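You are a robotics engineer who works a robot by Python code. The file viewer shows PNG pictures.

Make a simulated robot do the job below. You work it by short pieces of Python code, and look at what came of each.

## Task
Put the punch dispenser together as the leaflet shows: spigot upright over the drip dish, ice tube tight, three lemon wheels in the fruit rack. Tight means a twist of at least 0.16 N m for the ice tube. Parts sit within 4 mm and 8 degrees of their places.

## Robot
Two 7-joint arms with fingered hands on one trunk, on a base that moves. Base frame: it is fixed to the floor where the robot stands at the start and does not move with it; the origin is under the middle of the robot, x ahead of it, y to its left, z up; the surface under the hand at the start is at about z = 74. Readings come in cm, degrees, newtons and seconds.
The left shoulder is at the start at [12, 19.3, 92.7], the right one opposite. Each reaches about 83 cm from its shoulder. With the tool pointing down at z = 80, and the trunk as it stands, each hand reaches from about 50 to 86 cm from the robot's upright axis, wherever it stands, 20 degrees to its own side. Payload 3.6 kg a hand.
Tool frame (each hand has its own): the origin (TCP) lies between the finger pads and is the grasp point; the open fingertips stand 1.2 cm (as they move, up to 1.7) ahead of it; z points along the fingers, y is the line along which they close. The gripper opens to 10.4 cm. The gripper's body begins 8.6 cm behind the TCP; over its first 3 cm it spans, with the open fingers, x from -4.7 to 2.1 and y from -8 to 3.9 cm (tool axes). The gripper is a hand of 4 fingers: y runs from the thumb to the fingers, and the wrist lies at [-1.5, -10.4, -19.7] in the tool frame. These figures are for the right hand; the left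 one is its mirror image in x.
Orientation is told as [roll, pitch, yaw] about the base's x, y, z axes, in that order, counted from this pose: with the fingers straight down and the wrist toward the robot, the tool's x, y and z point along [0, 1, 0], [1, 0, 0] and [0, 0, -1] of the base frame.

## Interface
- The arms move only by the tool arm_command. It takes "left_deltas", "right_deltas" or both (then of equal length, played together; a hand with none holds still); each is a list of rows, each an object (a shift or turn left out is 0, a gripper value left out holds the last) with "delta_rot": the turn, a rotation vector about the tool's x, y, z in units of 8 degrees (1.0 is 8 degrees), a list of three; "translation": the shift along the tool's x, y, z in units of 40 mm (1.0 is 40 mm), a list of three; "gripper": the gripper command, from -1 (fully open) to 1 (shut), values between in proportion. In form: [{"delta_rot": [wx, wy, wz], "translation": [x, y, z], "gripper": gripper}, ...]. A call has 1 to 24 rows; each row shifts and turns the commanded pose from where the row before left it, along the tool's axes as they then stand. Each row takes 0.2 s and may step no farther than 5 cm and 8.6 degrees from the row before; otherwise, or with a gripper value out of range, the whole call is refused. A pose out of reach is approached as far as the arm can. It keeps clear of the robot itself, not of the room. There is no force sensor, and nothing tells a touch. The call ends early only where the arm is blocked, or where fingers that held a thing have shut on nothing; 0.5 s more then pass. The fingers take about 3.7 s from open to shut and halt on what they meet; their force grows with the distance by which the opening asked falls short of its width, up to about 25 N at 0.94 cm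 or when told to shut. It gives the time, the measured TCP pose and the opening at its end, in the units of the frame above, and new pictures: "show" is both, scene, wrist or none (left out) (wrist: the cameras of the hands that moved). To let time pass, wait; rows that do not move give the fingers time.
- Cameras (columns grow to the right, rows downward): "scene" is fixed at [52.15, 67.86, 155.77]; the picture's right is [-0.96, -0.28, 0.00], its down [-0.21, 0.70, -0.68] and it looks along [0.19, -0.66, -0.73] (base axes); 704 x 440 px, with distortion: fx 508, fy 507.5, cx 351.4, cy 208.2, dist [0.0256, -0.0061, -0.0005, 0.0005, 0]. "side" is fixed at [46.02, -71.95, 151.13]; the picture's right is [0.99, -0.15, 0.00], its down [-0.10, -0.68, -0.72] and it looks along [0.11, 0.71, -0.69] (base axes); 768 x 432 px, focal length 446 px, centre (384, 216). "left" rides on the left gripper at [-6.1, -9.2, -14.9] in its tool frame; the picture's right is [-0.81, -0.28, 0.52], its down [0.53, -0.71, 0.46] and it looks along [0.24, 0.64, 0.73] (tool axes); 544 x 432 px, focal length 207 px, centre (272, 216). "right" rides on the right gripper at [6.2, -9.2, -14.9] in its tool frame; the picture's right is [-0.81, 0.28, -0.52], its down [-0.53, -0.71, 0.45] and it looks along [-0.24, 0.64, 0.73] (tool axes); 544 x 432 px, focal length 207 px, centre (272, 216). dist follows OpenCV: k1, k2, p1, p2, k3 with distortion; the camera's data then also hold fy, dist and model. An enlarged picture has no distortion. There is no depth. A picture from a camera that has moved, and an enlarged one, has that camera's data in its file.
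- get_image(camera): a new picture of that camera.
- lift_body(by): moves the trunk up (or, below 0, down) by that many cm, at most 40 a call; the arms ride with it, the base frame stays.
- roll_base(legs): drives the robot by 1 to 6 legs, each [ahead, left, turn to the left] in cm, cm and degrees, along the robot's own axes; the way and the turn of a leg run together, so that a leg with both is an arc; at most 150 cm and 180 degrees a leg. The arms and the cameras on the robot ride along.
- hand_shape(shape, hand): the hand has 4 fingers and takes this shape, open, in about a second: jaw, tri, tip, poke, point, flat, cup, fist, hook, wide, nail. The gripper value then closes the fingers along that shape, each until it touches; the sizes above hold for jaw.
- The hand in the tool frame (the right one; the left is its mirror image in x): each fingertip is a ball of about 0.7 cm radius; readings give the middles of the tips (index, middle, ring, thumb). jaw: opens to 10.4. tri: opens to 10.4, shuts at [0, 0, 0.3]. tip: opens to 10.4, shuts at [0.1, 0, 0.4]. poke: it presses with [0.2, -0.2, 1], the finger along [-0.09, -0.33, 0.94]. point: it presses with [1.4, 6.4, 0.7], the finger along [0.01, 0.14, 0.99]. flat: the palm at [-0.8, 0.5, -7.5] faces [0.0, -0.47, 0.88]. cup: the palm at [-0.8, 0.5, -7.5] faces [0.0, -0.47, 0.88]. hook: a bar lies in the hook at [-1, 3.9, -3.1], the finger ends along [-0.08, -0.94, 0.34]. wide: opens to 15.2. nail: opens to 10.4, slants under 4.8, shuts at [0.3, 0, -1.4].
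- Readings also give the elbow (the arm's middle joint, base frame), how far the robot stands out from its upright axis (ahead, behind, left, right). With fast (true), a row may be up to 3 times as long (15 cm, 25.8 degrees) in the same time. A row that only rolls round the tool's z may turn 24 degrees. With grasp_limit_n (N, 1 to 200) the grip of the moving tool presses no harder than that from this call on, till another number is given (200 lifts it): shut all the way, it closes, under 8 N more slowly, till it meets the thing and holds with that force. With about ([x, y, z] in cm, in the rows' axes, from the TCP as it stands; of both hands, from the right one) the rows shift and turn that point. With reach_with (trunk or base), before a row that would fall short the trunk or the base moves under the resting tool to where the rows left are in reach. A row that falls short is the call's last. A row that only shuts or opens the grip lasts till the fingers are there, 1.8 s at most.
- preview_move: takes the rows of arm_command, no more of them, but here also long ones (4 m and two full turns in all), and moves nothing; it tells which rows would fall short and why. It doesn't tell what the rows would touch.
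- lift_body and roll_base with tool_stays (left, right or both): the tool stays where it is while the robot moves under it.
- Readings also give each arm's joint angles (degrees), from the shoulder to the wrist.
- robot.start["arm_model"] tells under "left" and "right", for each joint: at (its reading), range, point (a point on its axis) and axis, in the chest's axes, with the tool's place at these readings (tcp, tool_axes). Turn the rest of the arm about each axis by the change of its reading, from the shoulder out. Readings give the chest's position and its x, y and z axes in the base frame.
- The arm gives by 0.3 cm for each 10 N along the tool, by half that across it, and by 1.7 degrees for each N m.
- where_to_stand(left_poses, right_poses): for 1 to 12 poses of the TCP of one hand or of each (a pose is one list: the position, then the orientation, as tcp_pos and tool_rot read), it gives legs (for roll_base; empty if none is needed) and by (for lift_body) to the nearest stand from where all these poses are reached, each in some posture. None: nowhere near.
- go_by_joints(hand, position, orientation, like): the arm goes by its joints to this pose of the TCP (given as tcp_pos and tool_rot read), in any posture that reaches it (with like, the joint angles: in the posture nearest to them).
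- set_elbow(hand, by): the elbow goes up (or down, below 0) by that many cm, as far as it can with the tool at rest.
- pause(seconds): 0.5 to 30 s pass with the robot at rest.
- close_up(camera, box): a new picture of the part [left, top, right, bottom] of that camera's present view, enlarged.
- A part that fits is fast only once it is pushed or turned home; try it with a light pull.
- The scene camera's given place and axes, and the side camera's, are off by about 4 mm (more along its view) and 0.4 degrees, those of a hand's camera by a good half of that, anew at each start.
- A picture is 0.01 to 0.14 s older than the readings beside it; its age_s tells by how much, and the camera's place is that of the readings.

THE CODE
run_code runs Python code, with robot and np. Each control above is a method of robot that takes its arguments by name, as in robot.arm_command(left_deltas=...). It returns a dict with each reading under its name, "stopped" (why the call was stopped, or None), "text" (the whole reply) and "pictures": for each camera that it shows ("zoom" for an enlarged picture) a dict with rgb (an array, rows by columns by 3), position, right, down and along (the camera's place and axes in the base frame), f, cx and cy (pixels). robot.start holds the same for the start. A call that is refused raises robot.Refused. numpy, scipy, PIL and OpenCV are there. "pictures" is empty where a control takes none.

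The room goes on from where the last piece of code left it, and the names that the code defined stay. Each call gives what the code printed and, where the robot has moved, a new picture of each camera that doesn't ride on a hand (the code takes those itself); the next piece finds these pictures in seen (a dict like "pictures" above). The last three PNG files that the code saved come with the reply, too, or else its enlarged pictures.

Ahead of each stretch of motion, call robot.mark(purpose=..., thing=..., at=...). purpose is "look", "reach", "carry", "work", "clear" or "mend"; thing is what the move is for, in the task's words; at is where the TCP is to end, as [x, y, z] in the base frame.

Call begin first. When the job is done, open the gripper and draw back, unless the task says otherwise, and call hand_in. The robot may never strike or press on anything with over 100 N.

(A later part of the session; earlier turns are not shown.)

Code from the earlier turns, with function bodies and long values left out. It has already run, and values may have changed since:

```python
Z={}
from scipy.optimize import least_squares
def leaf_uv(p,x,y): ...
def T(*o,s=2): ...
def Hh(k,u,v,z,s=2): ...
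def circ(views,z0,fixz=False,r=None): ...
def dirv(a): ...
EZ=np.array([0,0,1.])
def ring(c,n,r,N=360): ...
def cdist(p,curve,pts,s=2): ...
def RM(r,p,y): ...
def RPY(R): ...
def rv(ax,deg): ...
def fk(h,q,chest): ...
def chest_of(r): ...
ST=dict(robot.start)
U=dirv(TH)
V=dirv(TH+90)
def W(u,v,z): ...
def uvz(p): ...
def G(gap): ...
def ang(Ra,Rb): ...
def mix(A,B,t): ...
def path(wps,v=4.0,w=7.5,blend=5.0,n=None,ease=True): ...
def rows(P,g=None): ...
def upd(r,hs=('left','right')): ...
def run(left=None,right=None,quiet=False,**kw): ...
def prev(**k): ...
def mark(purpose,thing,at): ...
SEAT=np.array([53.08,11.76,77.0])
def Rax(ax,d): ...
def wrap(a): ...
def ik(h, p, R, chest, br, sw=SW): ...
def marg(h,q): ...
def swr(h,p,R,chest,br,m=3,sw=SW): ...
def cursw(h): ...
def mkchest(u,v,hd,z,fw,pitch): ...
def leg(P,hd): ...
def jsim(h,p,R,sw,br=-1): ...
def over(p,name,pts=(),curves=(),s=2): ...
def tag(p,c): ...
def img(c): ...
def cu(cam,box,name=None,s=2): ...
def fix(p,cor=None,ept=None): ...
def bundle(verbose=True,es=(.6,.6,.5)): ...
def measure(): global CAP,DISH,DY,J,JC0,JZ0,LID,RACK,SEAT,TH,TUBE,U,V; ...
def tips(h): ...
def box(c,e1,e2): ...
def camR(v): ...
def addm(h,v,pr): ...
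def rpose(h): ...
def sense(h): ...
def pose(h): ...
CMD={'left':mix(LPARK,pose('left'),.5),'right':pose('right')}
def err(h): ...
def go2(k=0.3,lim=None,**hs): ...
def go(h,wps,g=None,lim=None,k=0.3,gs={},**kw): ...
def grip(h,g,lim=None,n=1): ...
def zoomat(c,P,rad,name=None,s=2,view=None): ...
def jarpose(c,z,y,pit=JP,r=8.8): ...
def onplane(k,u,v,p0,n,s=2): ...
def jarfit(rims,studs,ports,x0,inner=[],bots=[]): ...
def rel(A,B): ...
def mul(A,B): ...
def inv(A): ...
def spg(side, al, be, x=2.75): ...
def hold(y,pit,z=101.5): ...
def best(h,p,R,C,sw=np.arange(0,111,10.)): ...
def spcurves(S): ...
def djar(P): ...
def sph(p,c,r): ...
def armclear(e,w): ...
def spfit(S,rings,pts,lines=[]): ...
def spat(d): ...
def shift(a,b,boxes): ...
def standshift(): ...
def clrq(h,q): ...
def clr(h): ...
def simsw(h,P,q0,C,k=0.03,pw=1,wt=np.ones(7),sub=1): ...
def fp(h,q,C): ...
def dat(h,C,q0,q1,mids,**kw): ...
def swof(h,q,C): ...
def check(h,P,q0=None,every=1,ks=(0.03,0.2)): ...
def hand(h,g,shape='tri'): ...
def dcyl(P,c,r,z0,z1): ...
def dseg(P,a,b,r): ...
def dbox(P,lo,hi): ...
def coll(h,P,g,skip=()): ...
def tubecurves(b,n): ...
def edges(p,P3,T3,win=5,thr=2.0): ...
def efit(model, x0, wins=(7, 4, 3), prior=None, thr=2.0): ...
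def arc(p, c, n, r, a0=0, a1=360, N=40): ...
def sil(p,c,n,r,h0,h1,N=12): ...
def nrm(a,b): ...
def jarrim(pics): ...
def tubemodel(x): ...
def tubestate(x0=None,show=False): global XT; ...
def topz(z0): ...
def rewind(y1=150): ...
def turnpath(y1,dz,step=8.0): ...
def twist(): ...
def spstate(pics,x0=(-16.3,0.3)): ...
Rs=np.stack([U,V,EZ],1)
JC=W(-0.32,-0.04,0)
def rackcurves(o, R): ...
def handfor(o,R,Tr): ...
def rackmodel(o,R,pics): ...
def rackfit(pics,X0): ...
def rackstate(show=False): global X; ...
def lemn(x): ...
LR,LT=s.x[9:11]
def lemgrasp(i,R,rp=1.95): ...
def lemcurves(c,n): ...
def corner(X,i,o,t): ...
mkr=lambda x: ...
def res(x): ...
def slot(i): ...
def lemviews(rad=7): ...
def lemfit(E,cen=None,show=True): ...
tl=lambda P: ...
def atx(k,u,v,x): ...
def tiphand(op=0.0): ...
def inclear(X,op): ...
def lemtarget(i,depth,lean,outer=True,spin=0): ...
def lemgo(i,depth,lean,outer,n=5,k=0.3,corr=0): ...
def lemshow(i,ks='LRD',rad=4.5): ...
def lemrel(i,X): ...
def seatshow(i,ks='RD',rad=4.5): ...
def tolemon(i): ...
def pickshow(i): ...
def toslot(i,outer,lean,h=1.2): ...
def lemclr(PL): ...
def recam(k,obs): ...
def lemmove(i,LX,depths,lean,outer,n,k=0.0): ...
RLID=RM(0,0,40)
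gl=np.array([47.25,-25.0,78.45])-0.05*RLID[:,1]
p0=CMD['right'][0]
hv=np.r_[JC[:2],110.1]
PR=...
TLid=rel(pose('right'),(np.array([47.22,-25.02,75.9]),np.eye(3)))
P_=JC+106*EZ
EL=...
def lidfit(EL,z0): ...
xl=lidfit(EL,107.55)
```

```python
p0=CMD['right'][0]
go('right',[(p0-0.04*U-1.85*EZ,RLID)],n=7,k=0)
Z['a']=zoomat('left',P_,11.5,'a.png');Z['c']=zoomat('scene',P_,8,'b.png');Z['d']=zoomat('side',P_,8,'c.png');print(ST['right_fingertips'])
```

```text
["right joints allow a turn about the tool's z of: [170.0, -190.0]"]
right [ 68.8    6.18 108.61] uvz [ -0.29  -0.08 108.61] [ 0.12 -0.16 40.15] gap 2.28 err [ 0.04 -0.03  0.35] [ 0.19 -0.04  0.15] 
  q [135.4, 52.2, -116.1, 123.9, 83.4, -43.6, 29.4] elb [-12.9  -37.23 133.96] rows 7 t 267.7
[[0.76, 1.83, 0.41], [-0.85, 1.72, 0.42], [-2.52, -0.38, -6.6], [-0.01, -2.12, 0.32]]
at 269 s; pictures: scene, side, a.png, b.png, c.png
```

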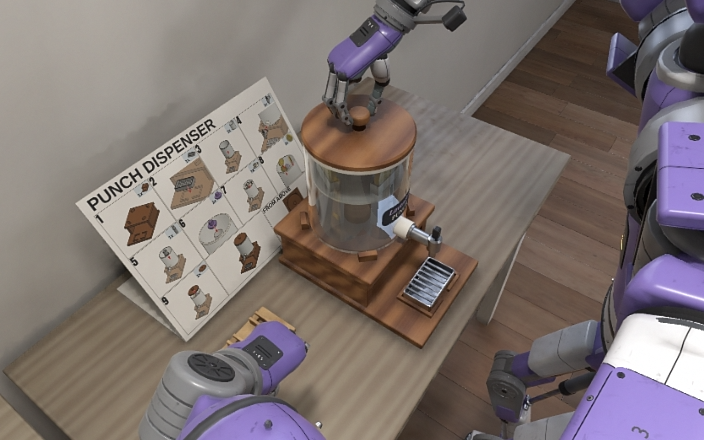

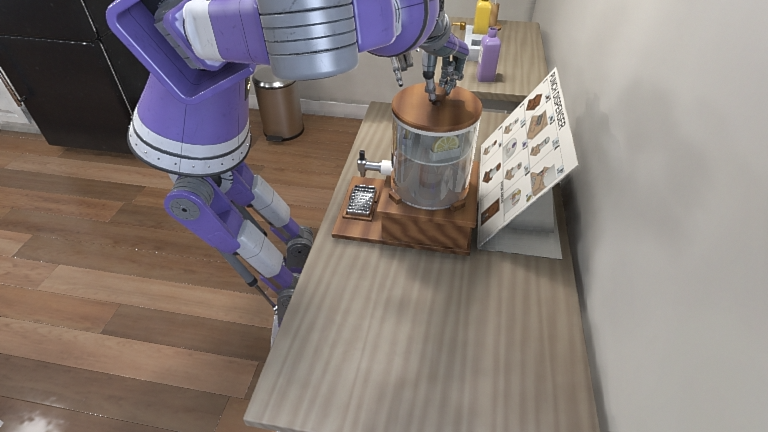

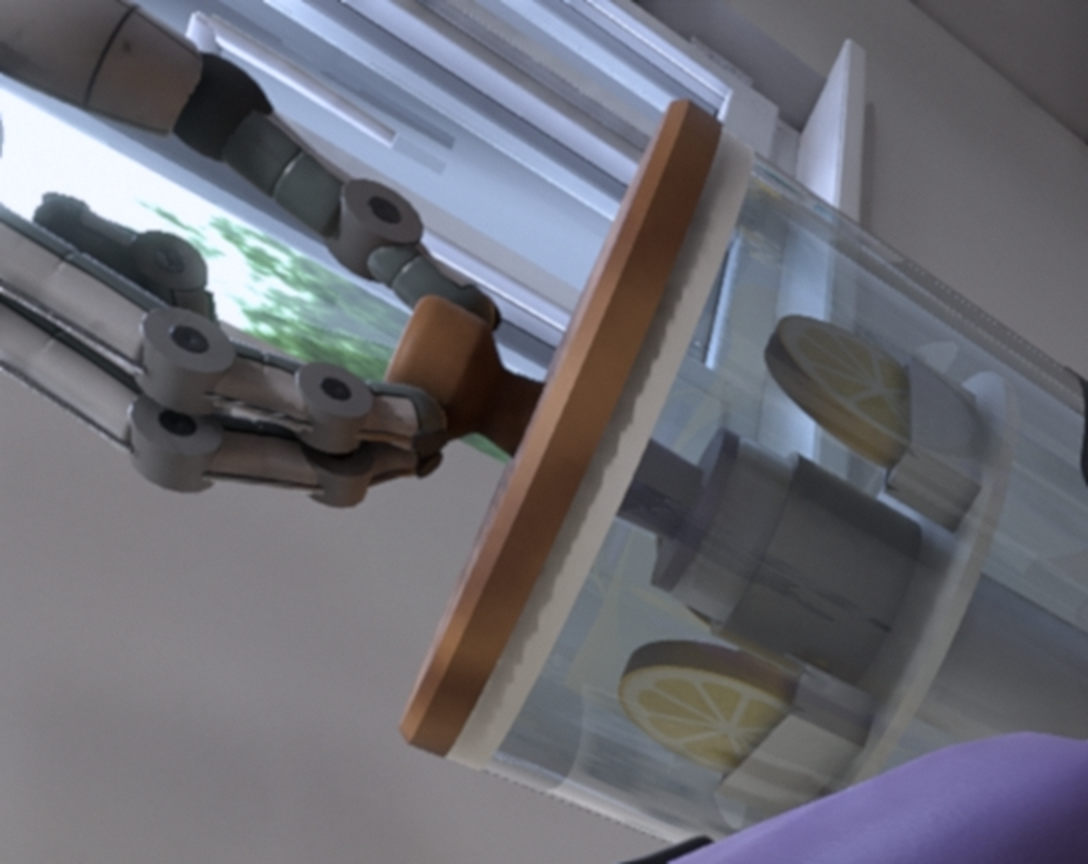

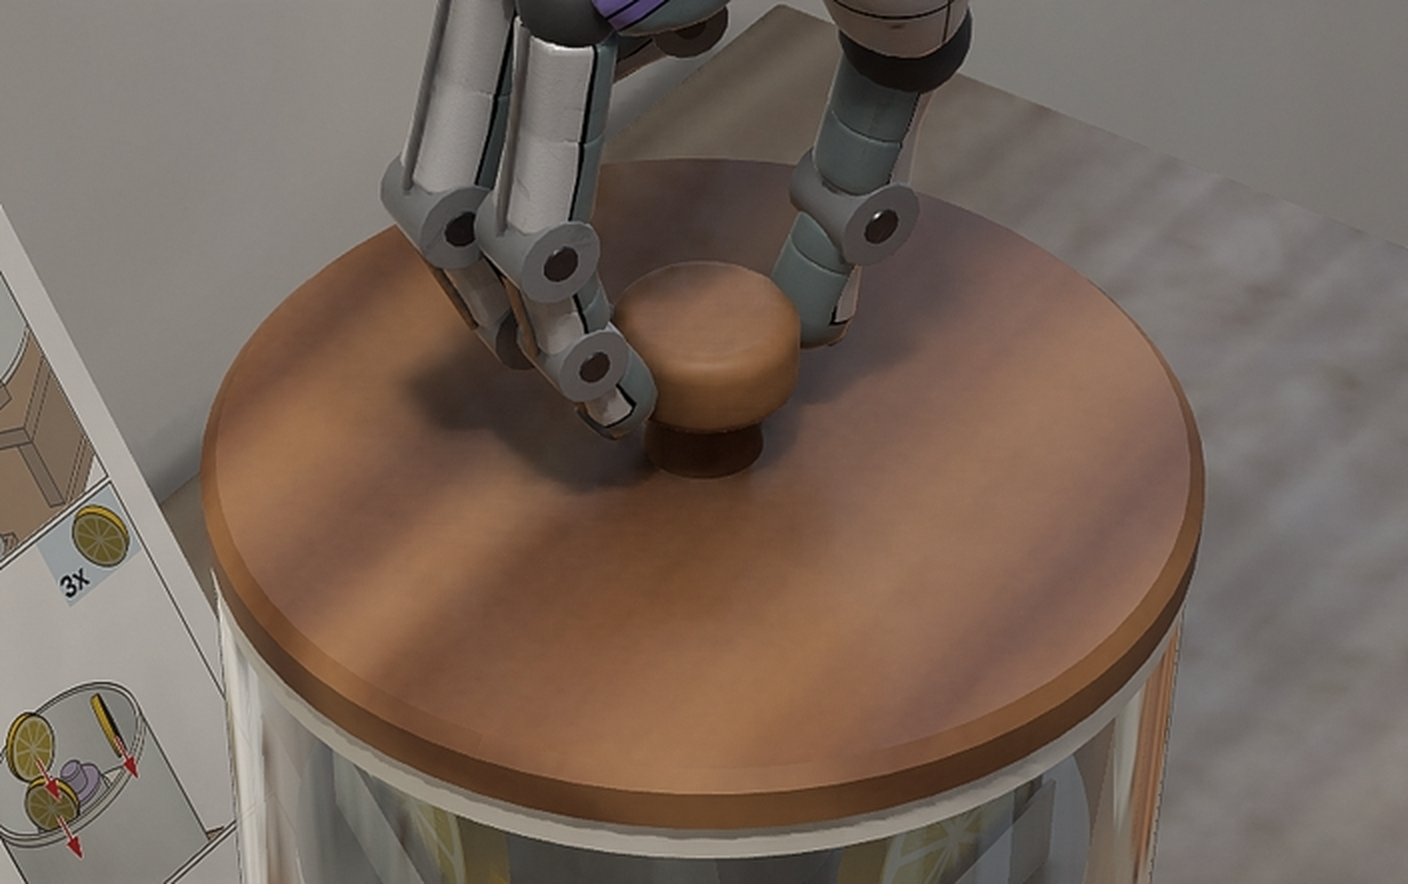

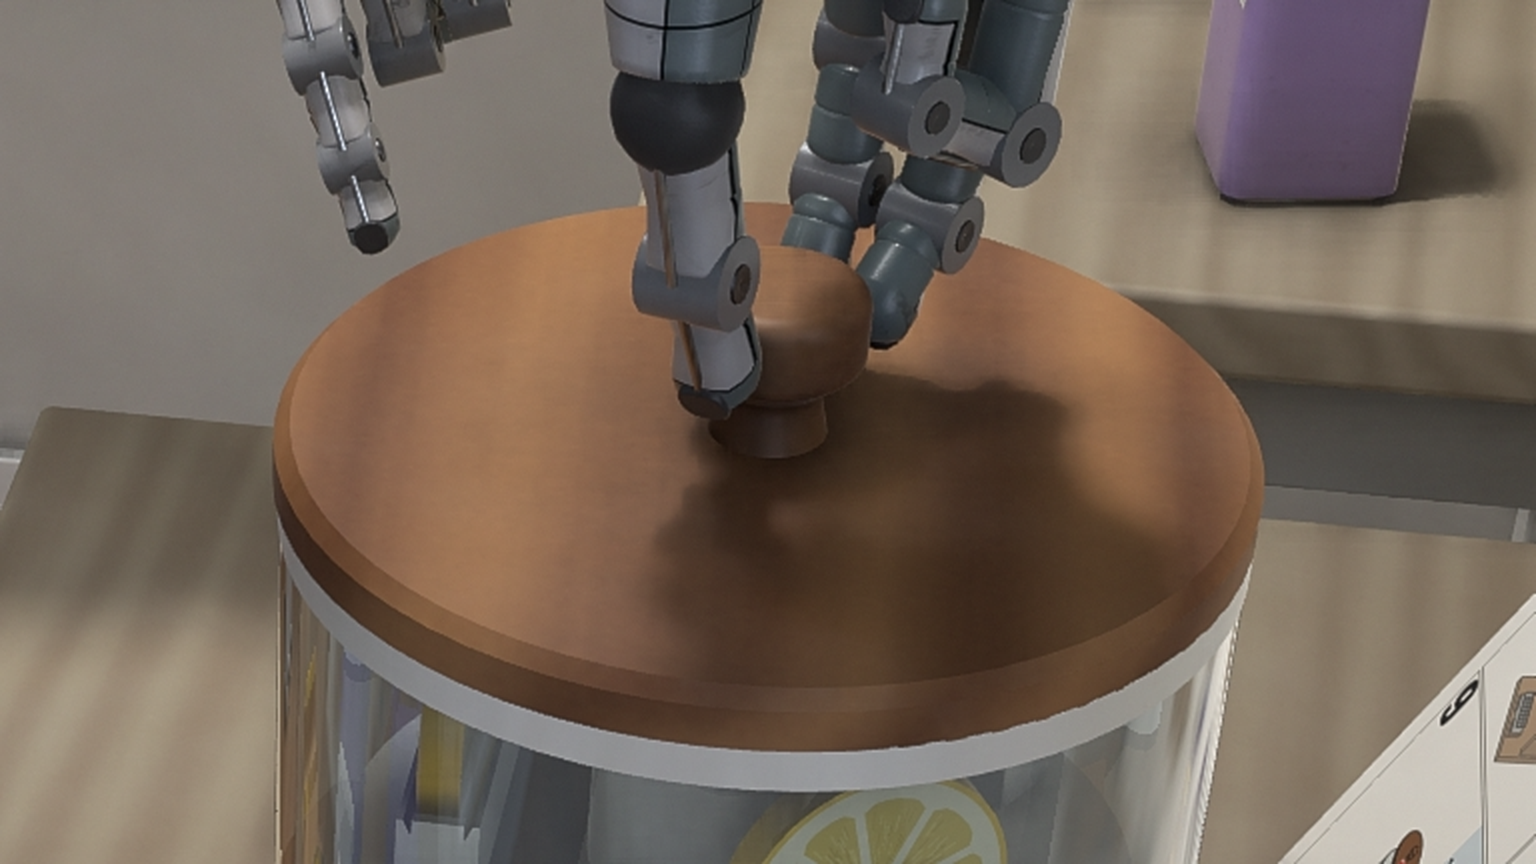

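```python
REND=(W(-2,-25,110),RLID)
mark('clear','lid',REND[0])
p0=CMD['right'][0]
go2(right=dict(P=[CMD['right'],(p0+0.22*EZ,RLID),(p0+0.22*EZ,RLID)],gs={1:G(5.0)}))
p0=CMD['right'][0]
go('right',[(np.r_[p0[:2],114],RLID),(W(-1,-13,114),RLID),REND],blend=[2.5,5],gs={0:-1})
Z['f1']=zoomat('scene',W(-6,0,90),19,'a.png');Z['f2']=zoomat('left',W(-7,0,92),22,'b.png');Z['f3']=zoomat('right',W(-7,0,90),20,'c.png')
```

```text
["right joints allow a turn about the tool's z of: [170.0, -190.0]"]
right [ 68.81   6.29 108.44] uvz [ -0.32   0.03 108.44] [ 0.07  0.1  40.18] gap 4.98 err [ 0.05  0.08 -0.04] [-0.01  0.12  0.18] 
  q [135.3, 52.2, -116.1, 124.1, 83.3, -43.7, 29.6] elb [-12.67 -36.87 134.02] rows 2 t 271.0
["right joints allow a turn about the tool's z of: [170.0, -170.0]"]
right [ 59.05 -16.89 109.96] uvz [ -2.14 -25.05 109.96] [ 0.12 -0.06 40.25] gap 9.83 err [-0.15 -0.   -0.04] [0.13 0.03 0.25] 
  q [143.4, 98.2, -112.8, 121.5, 106.2, -67.8, -23.4] elb [-30.57 -49.46 123.75] rows 10 t 273.5
at 275 s; pictures: scene, side, a.png, b.png, c.png
```

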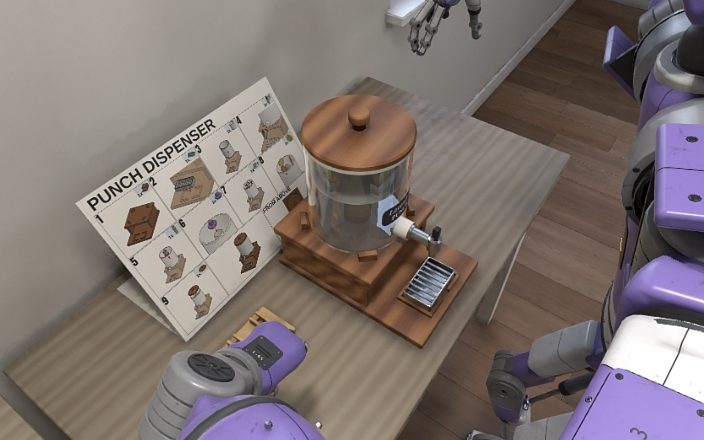

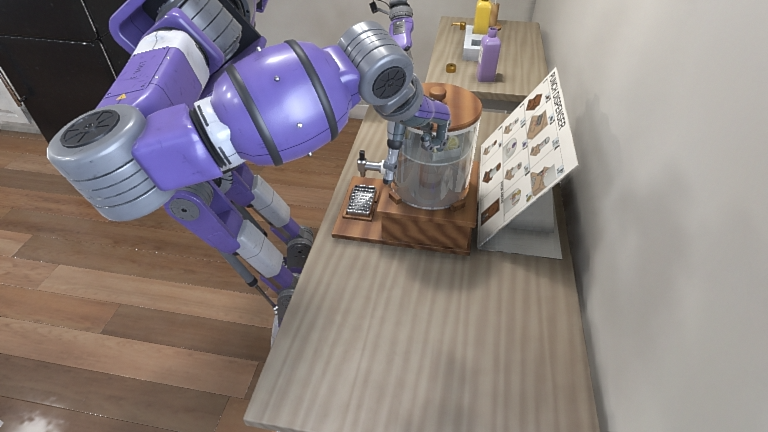

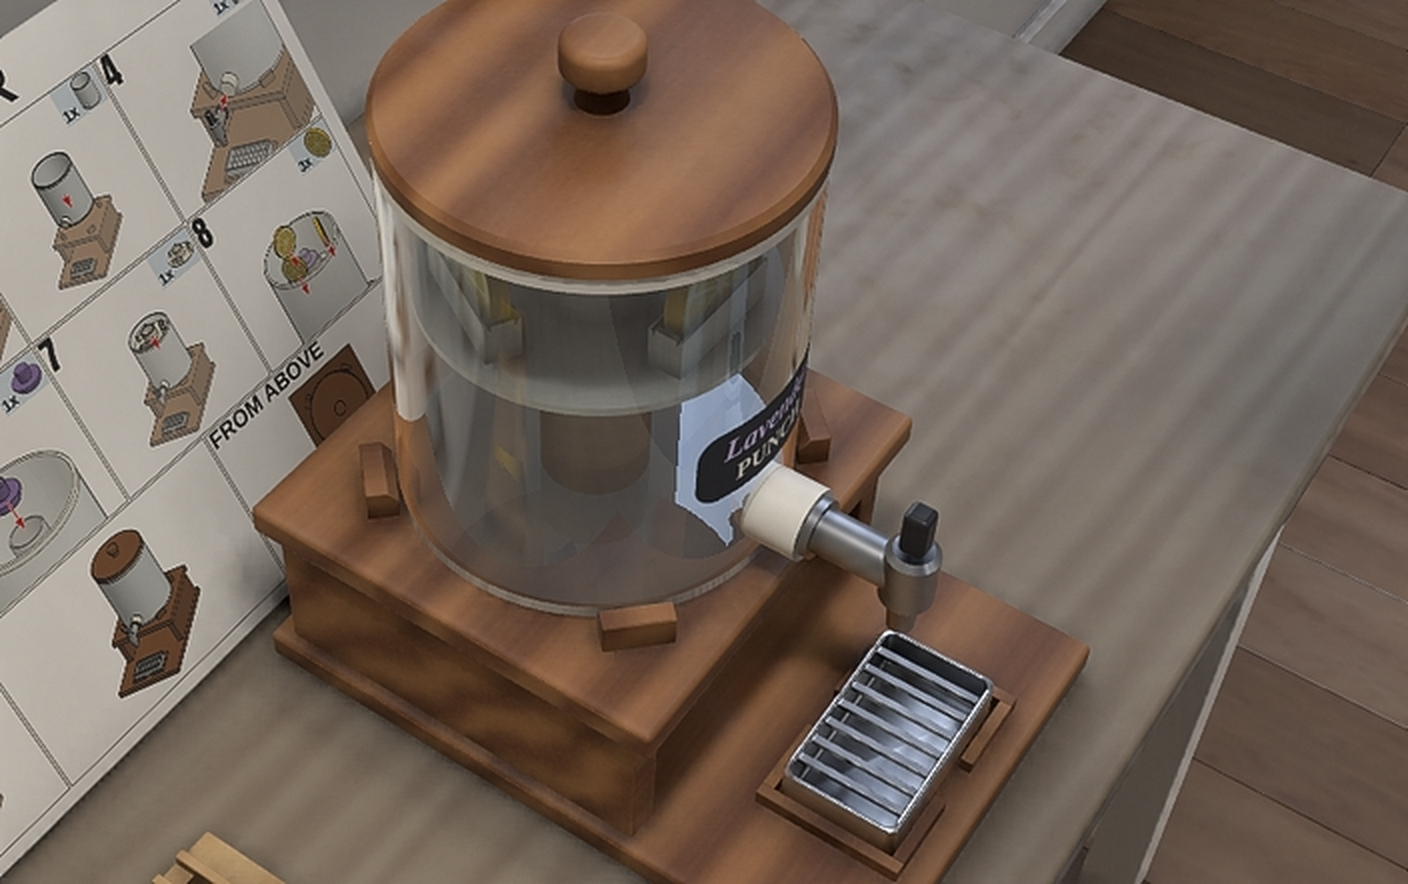

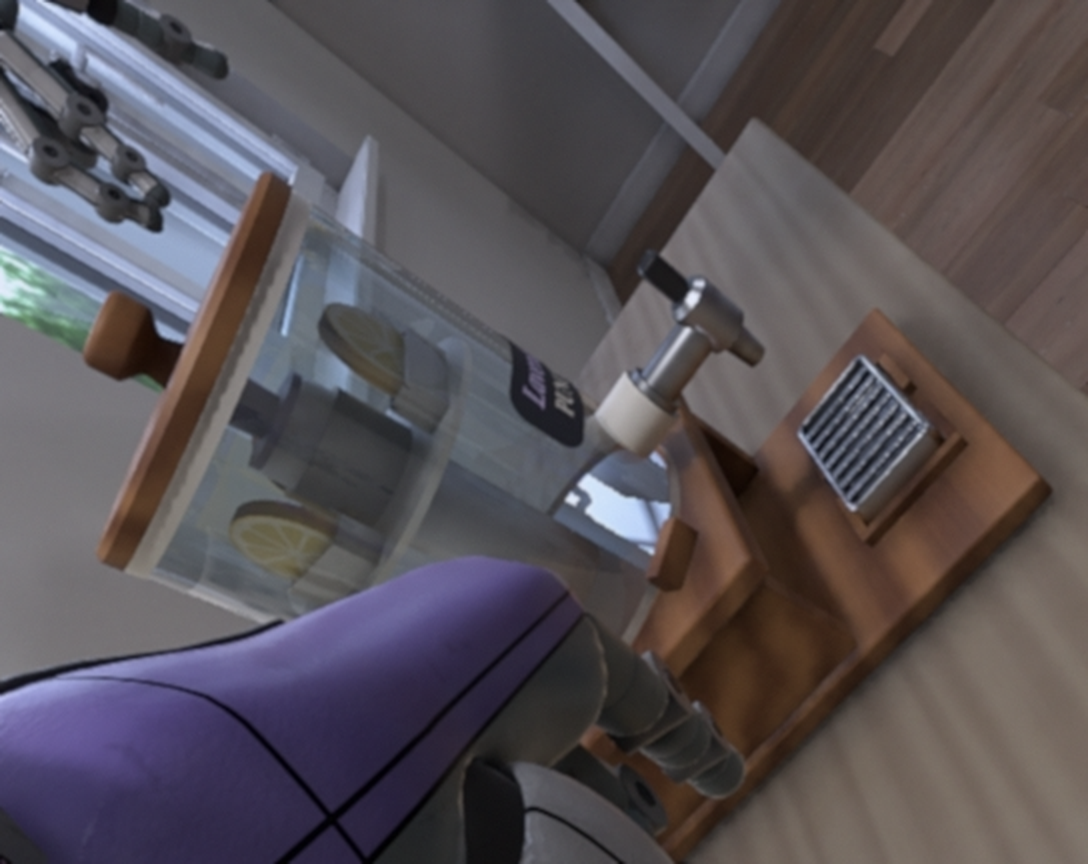

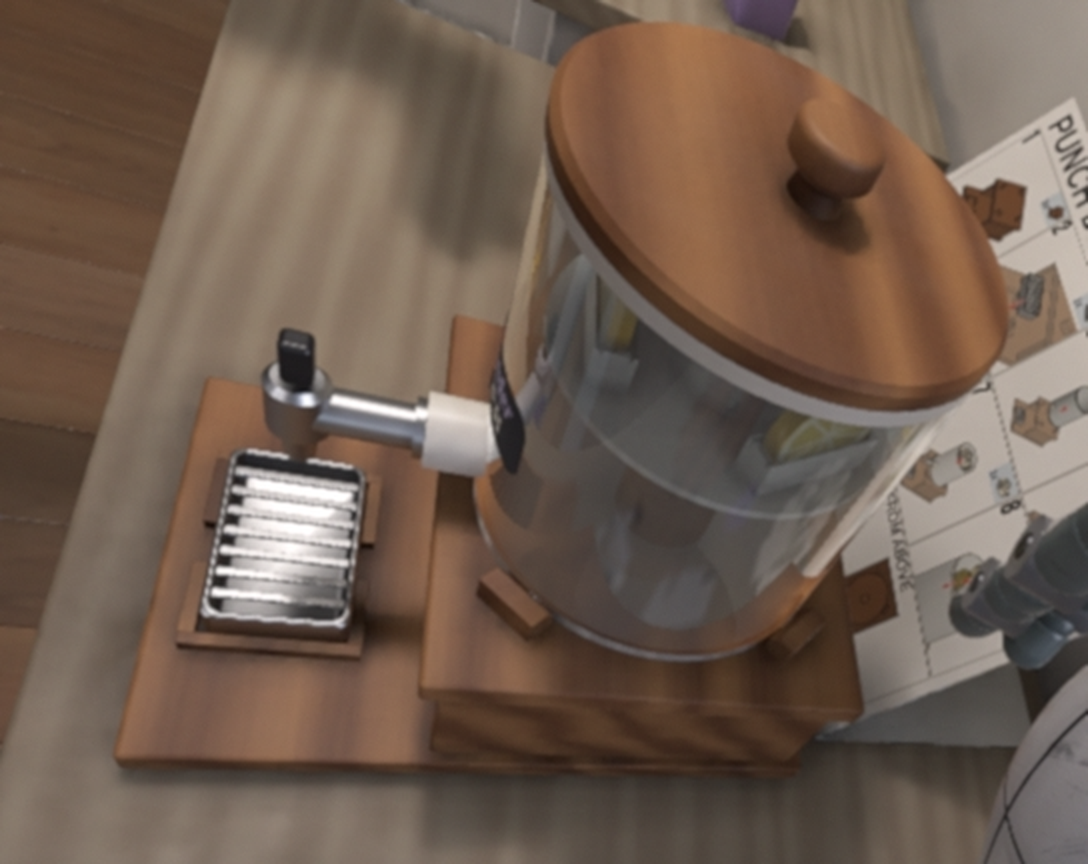

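```python
Z['sp']=zoomat('side',W(-13.5,0,88.5),7);Z['sp2']=zoomat('scene',W(-13.5,0,88.5),7);xs=spstate([Z['sp'],Z['sp2']],(-16.3,0.2))
o=W(*xs,88.35)
for k,n in(('sp','a.png'),('sp2','b.png')): over(Z[k],n,[o+3.95*EZ],spcurves((o,Rs)))
Z['S']=zoomat('scene',JC+97*EZ,13);over(Z['S'],'c.png',[],[ring(JC+106.0*EZ,EZ,8.8),ring(JC+85.05*EZ,EZ,8.85)]+sum([lemcurves(slot(i)[0]+(LR-1.94)*EZ,slot(i)[1]) for i in(0,1)],[]))
print('dish seat',uvz(SEAT),'hand to jar',[round(float(djar(tips(h)).min()),1) for h in('left','right')]);standshift()
```

```text
edges [(5, 1.27), (14, 1.53), (9, 0.5), (21, 0.05), (14, 0.96), (9, 0.26)]
spigot [-16.27   0.08]
dish seat [-16.87   0.04  76.49] hand to jar [23.6, 11.6]
stand/stud shift px (16 px = 1 cm) [(0, 0, 1.0), (0, 0, 0.9), (-9, -14, 0.17)]
at 279 s; pictures: a.png, b.png, c.png
```

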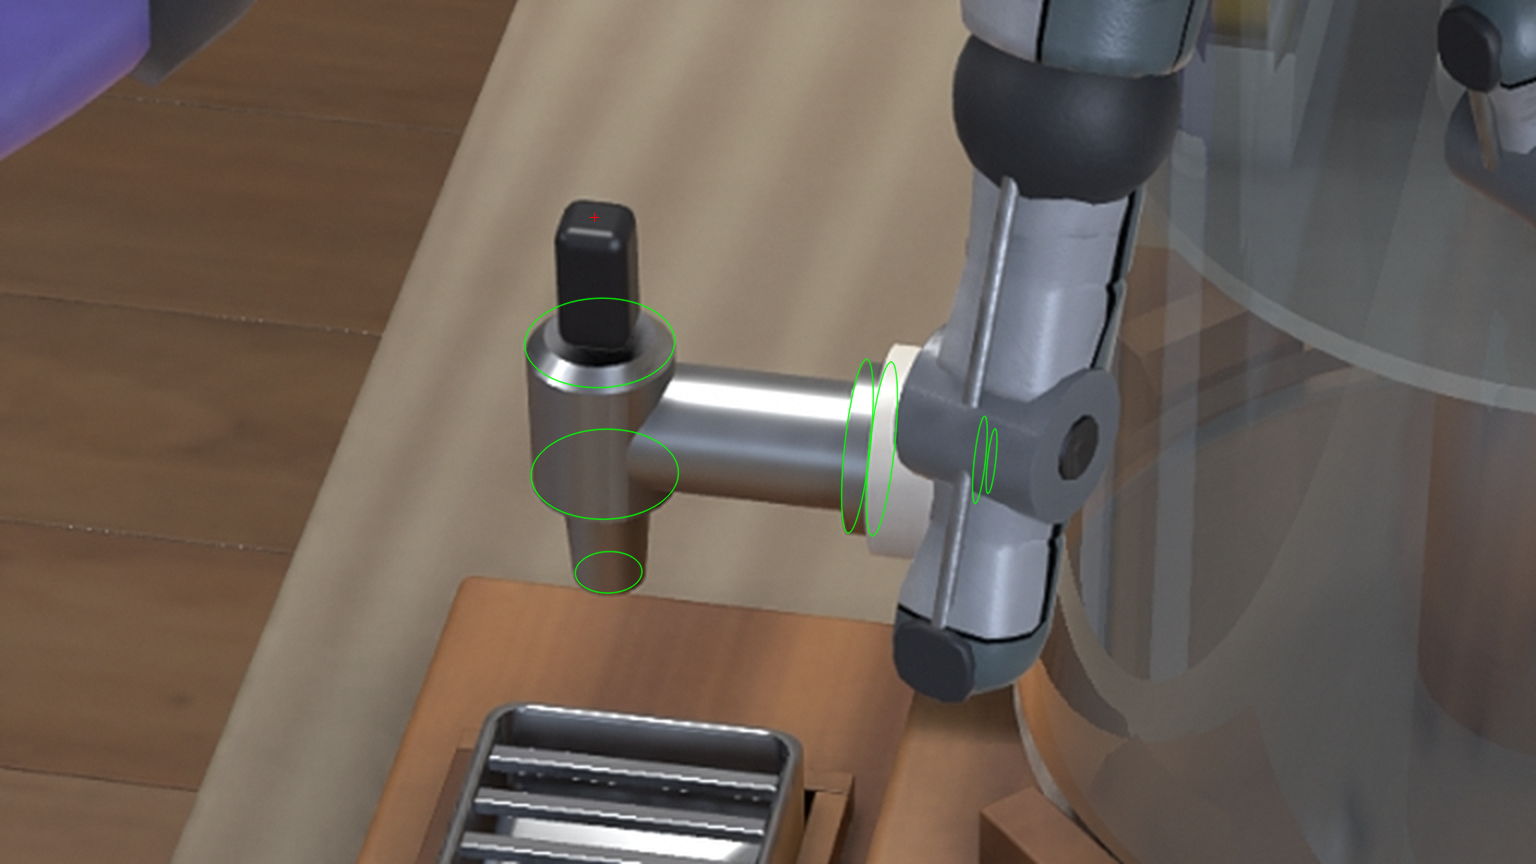

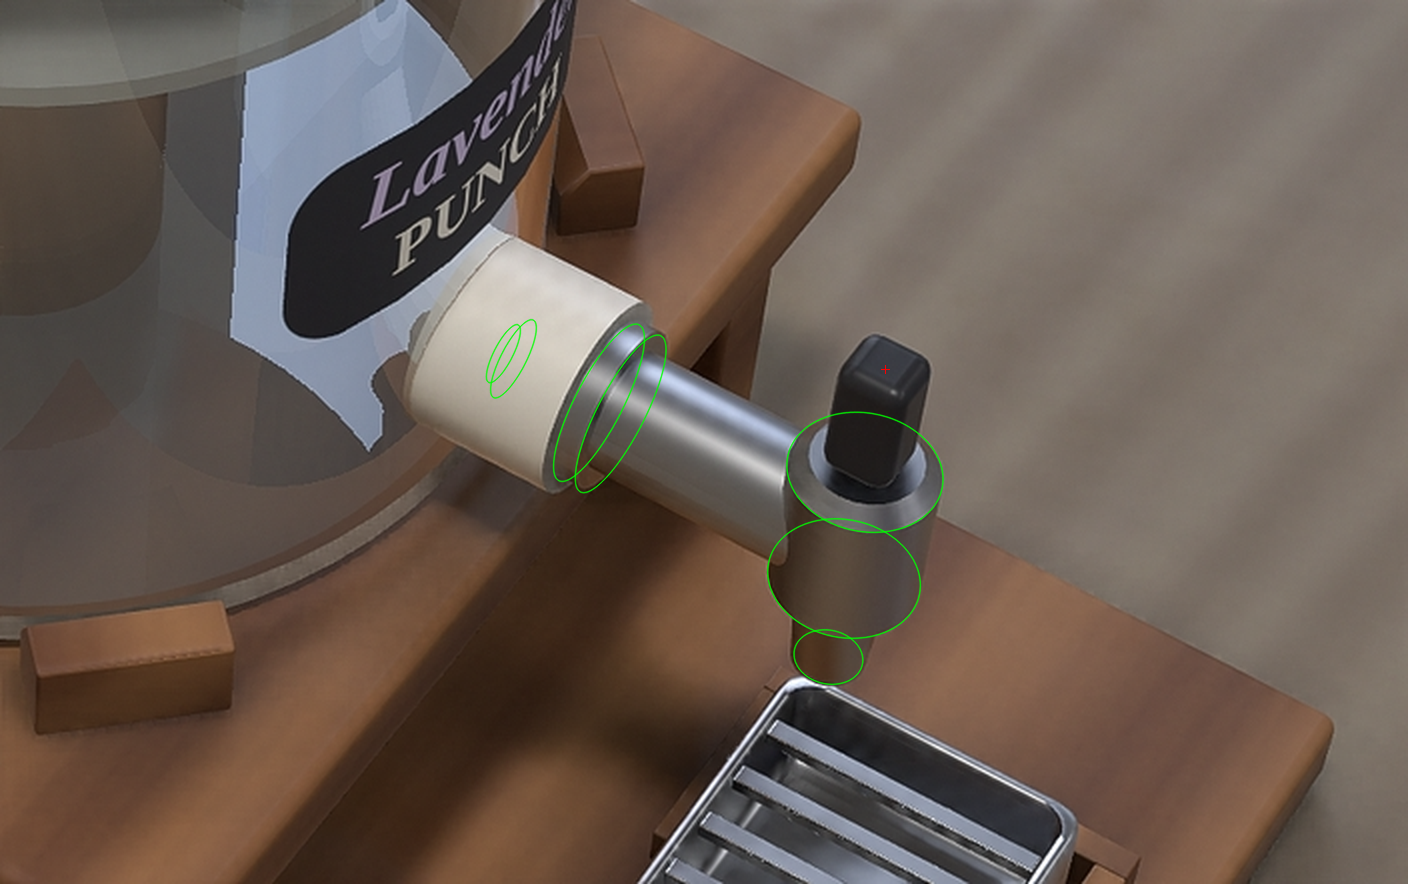

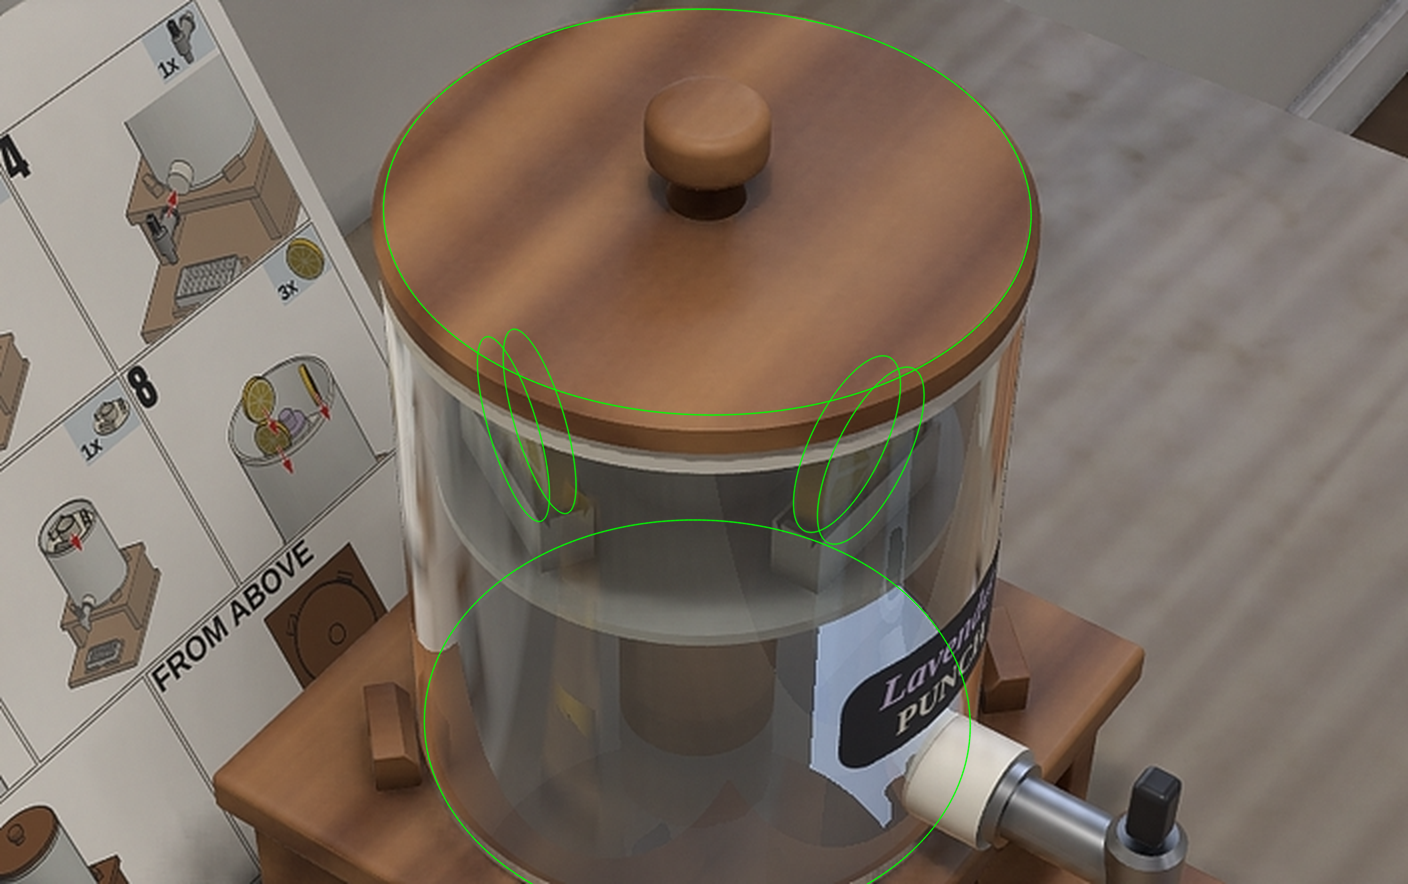

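Request:
hand_in()

```text
Handed in.
```

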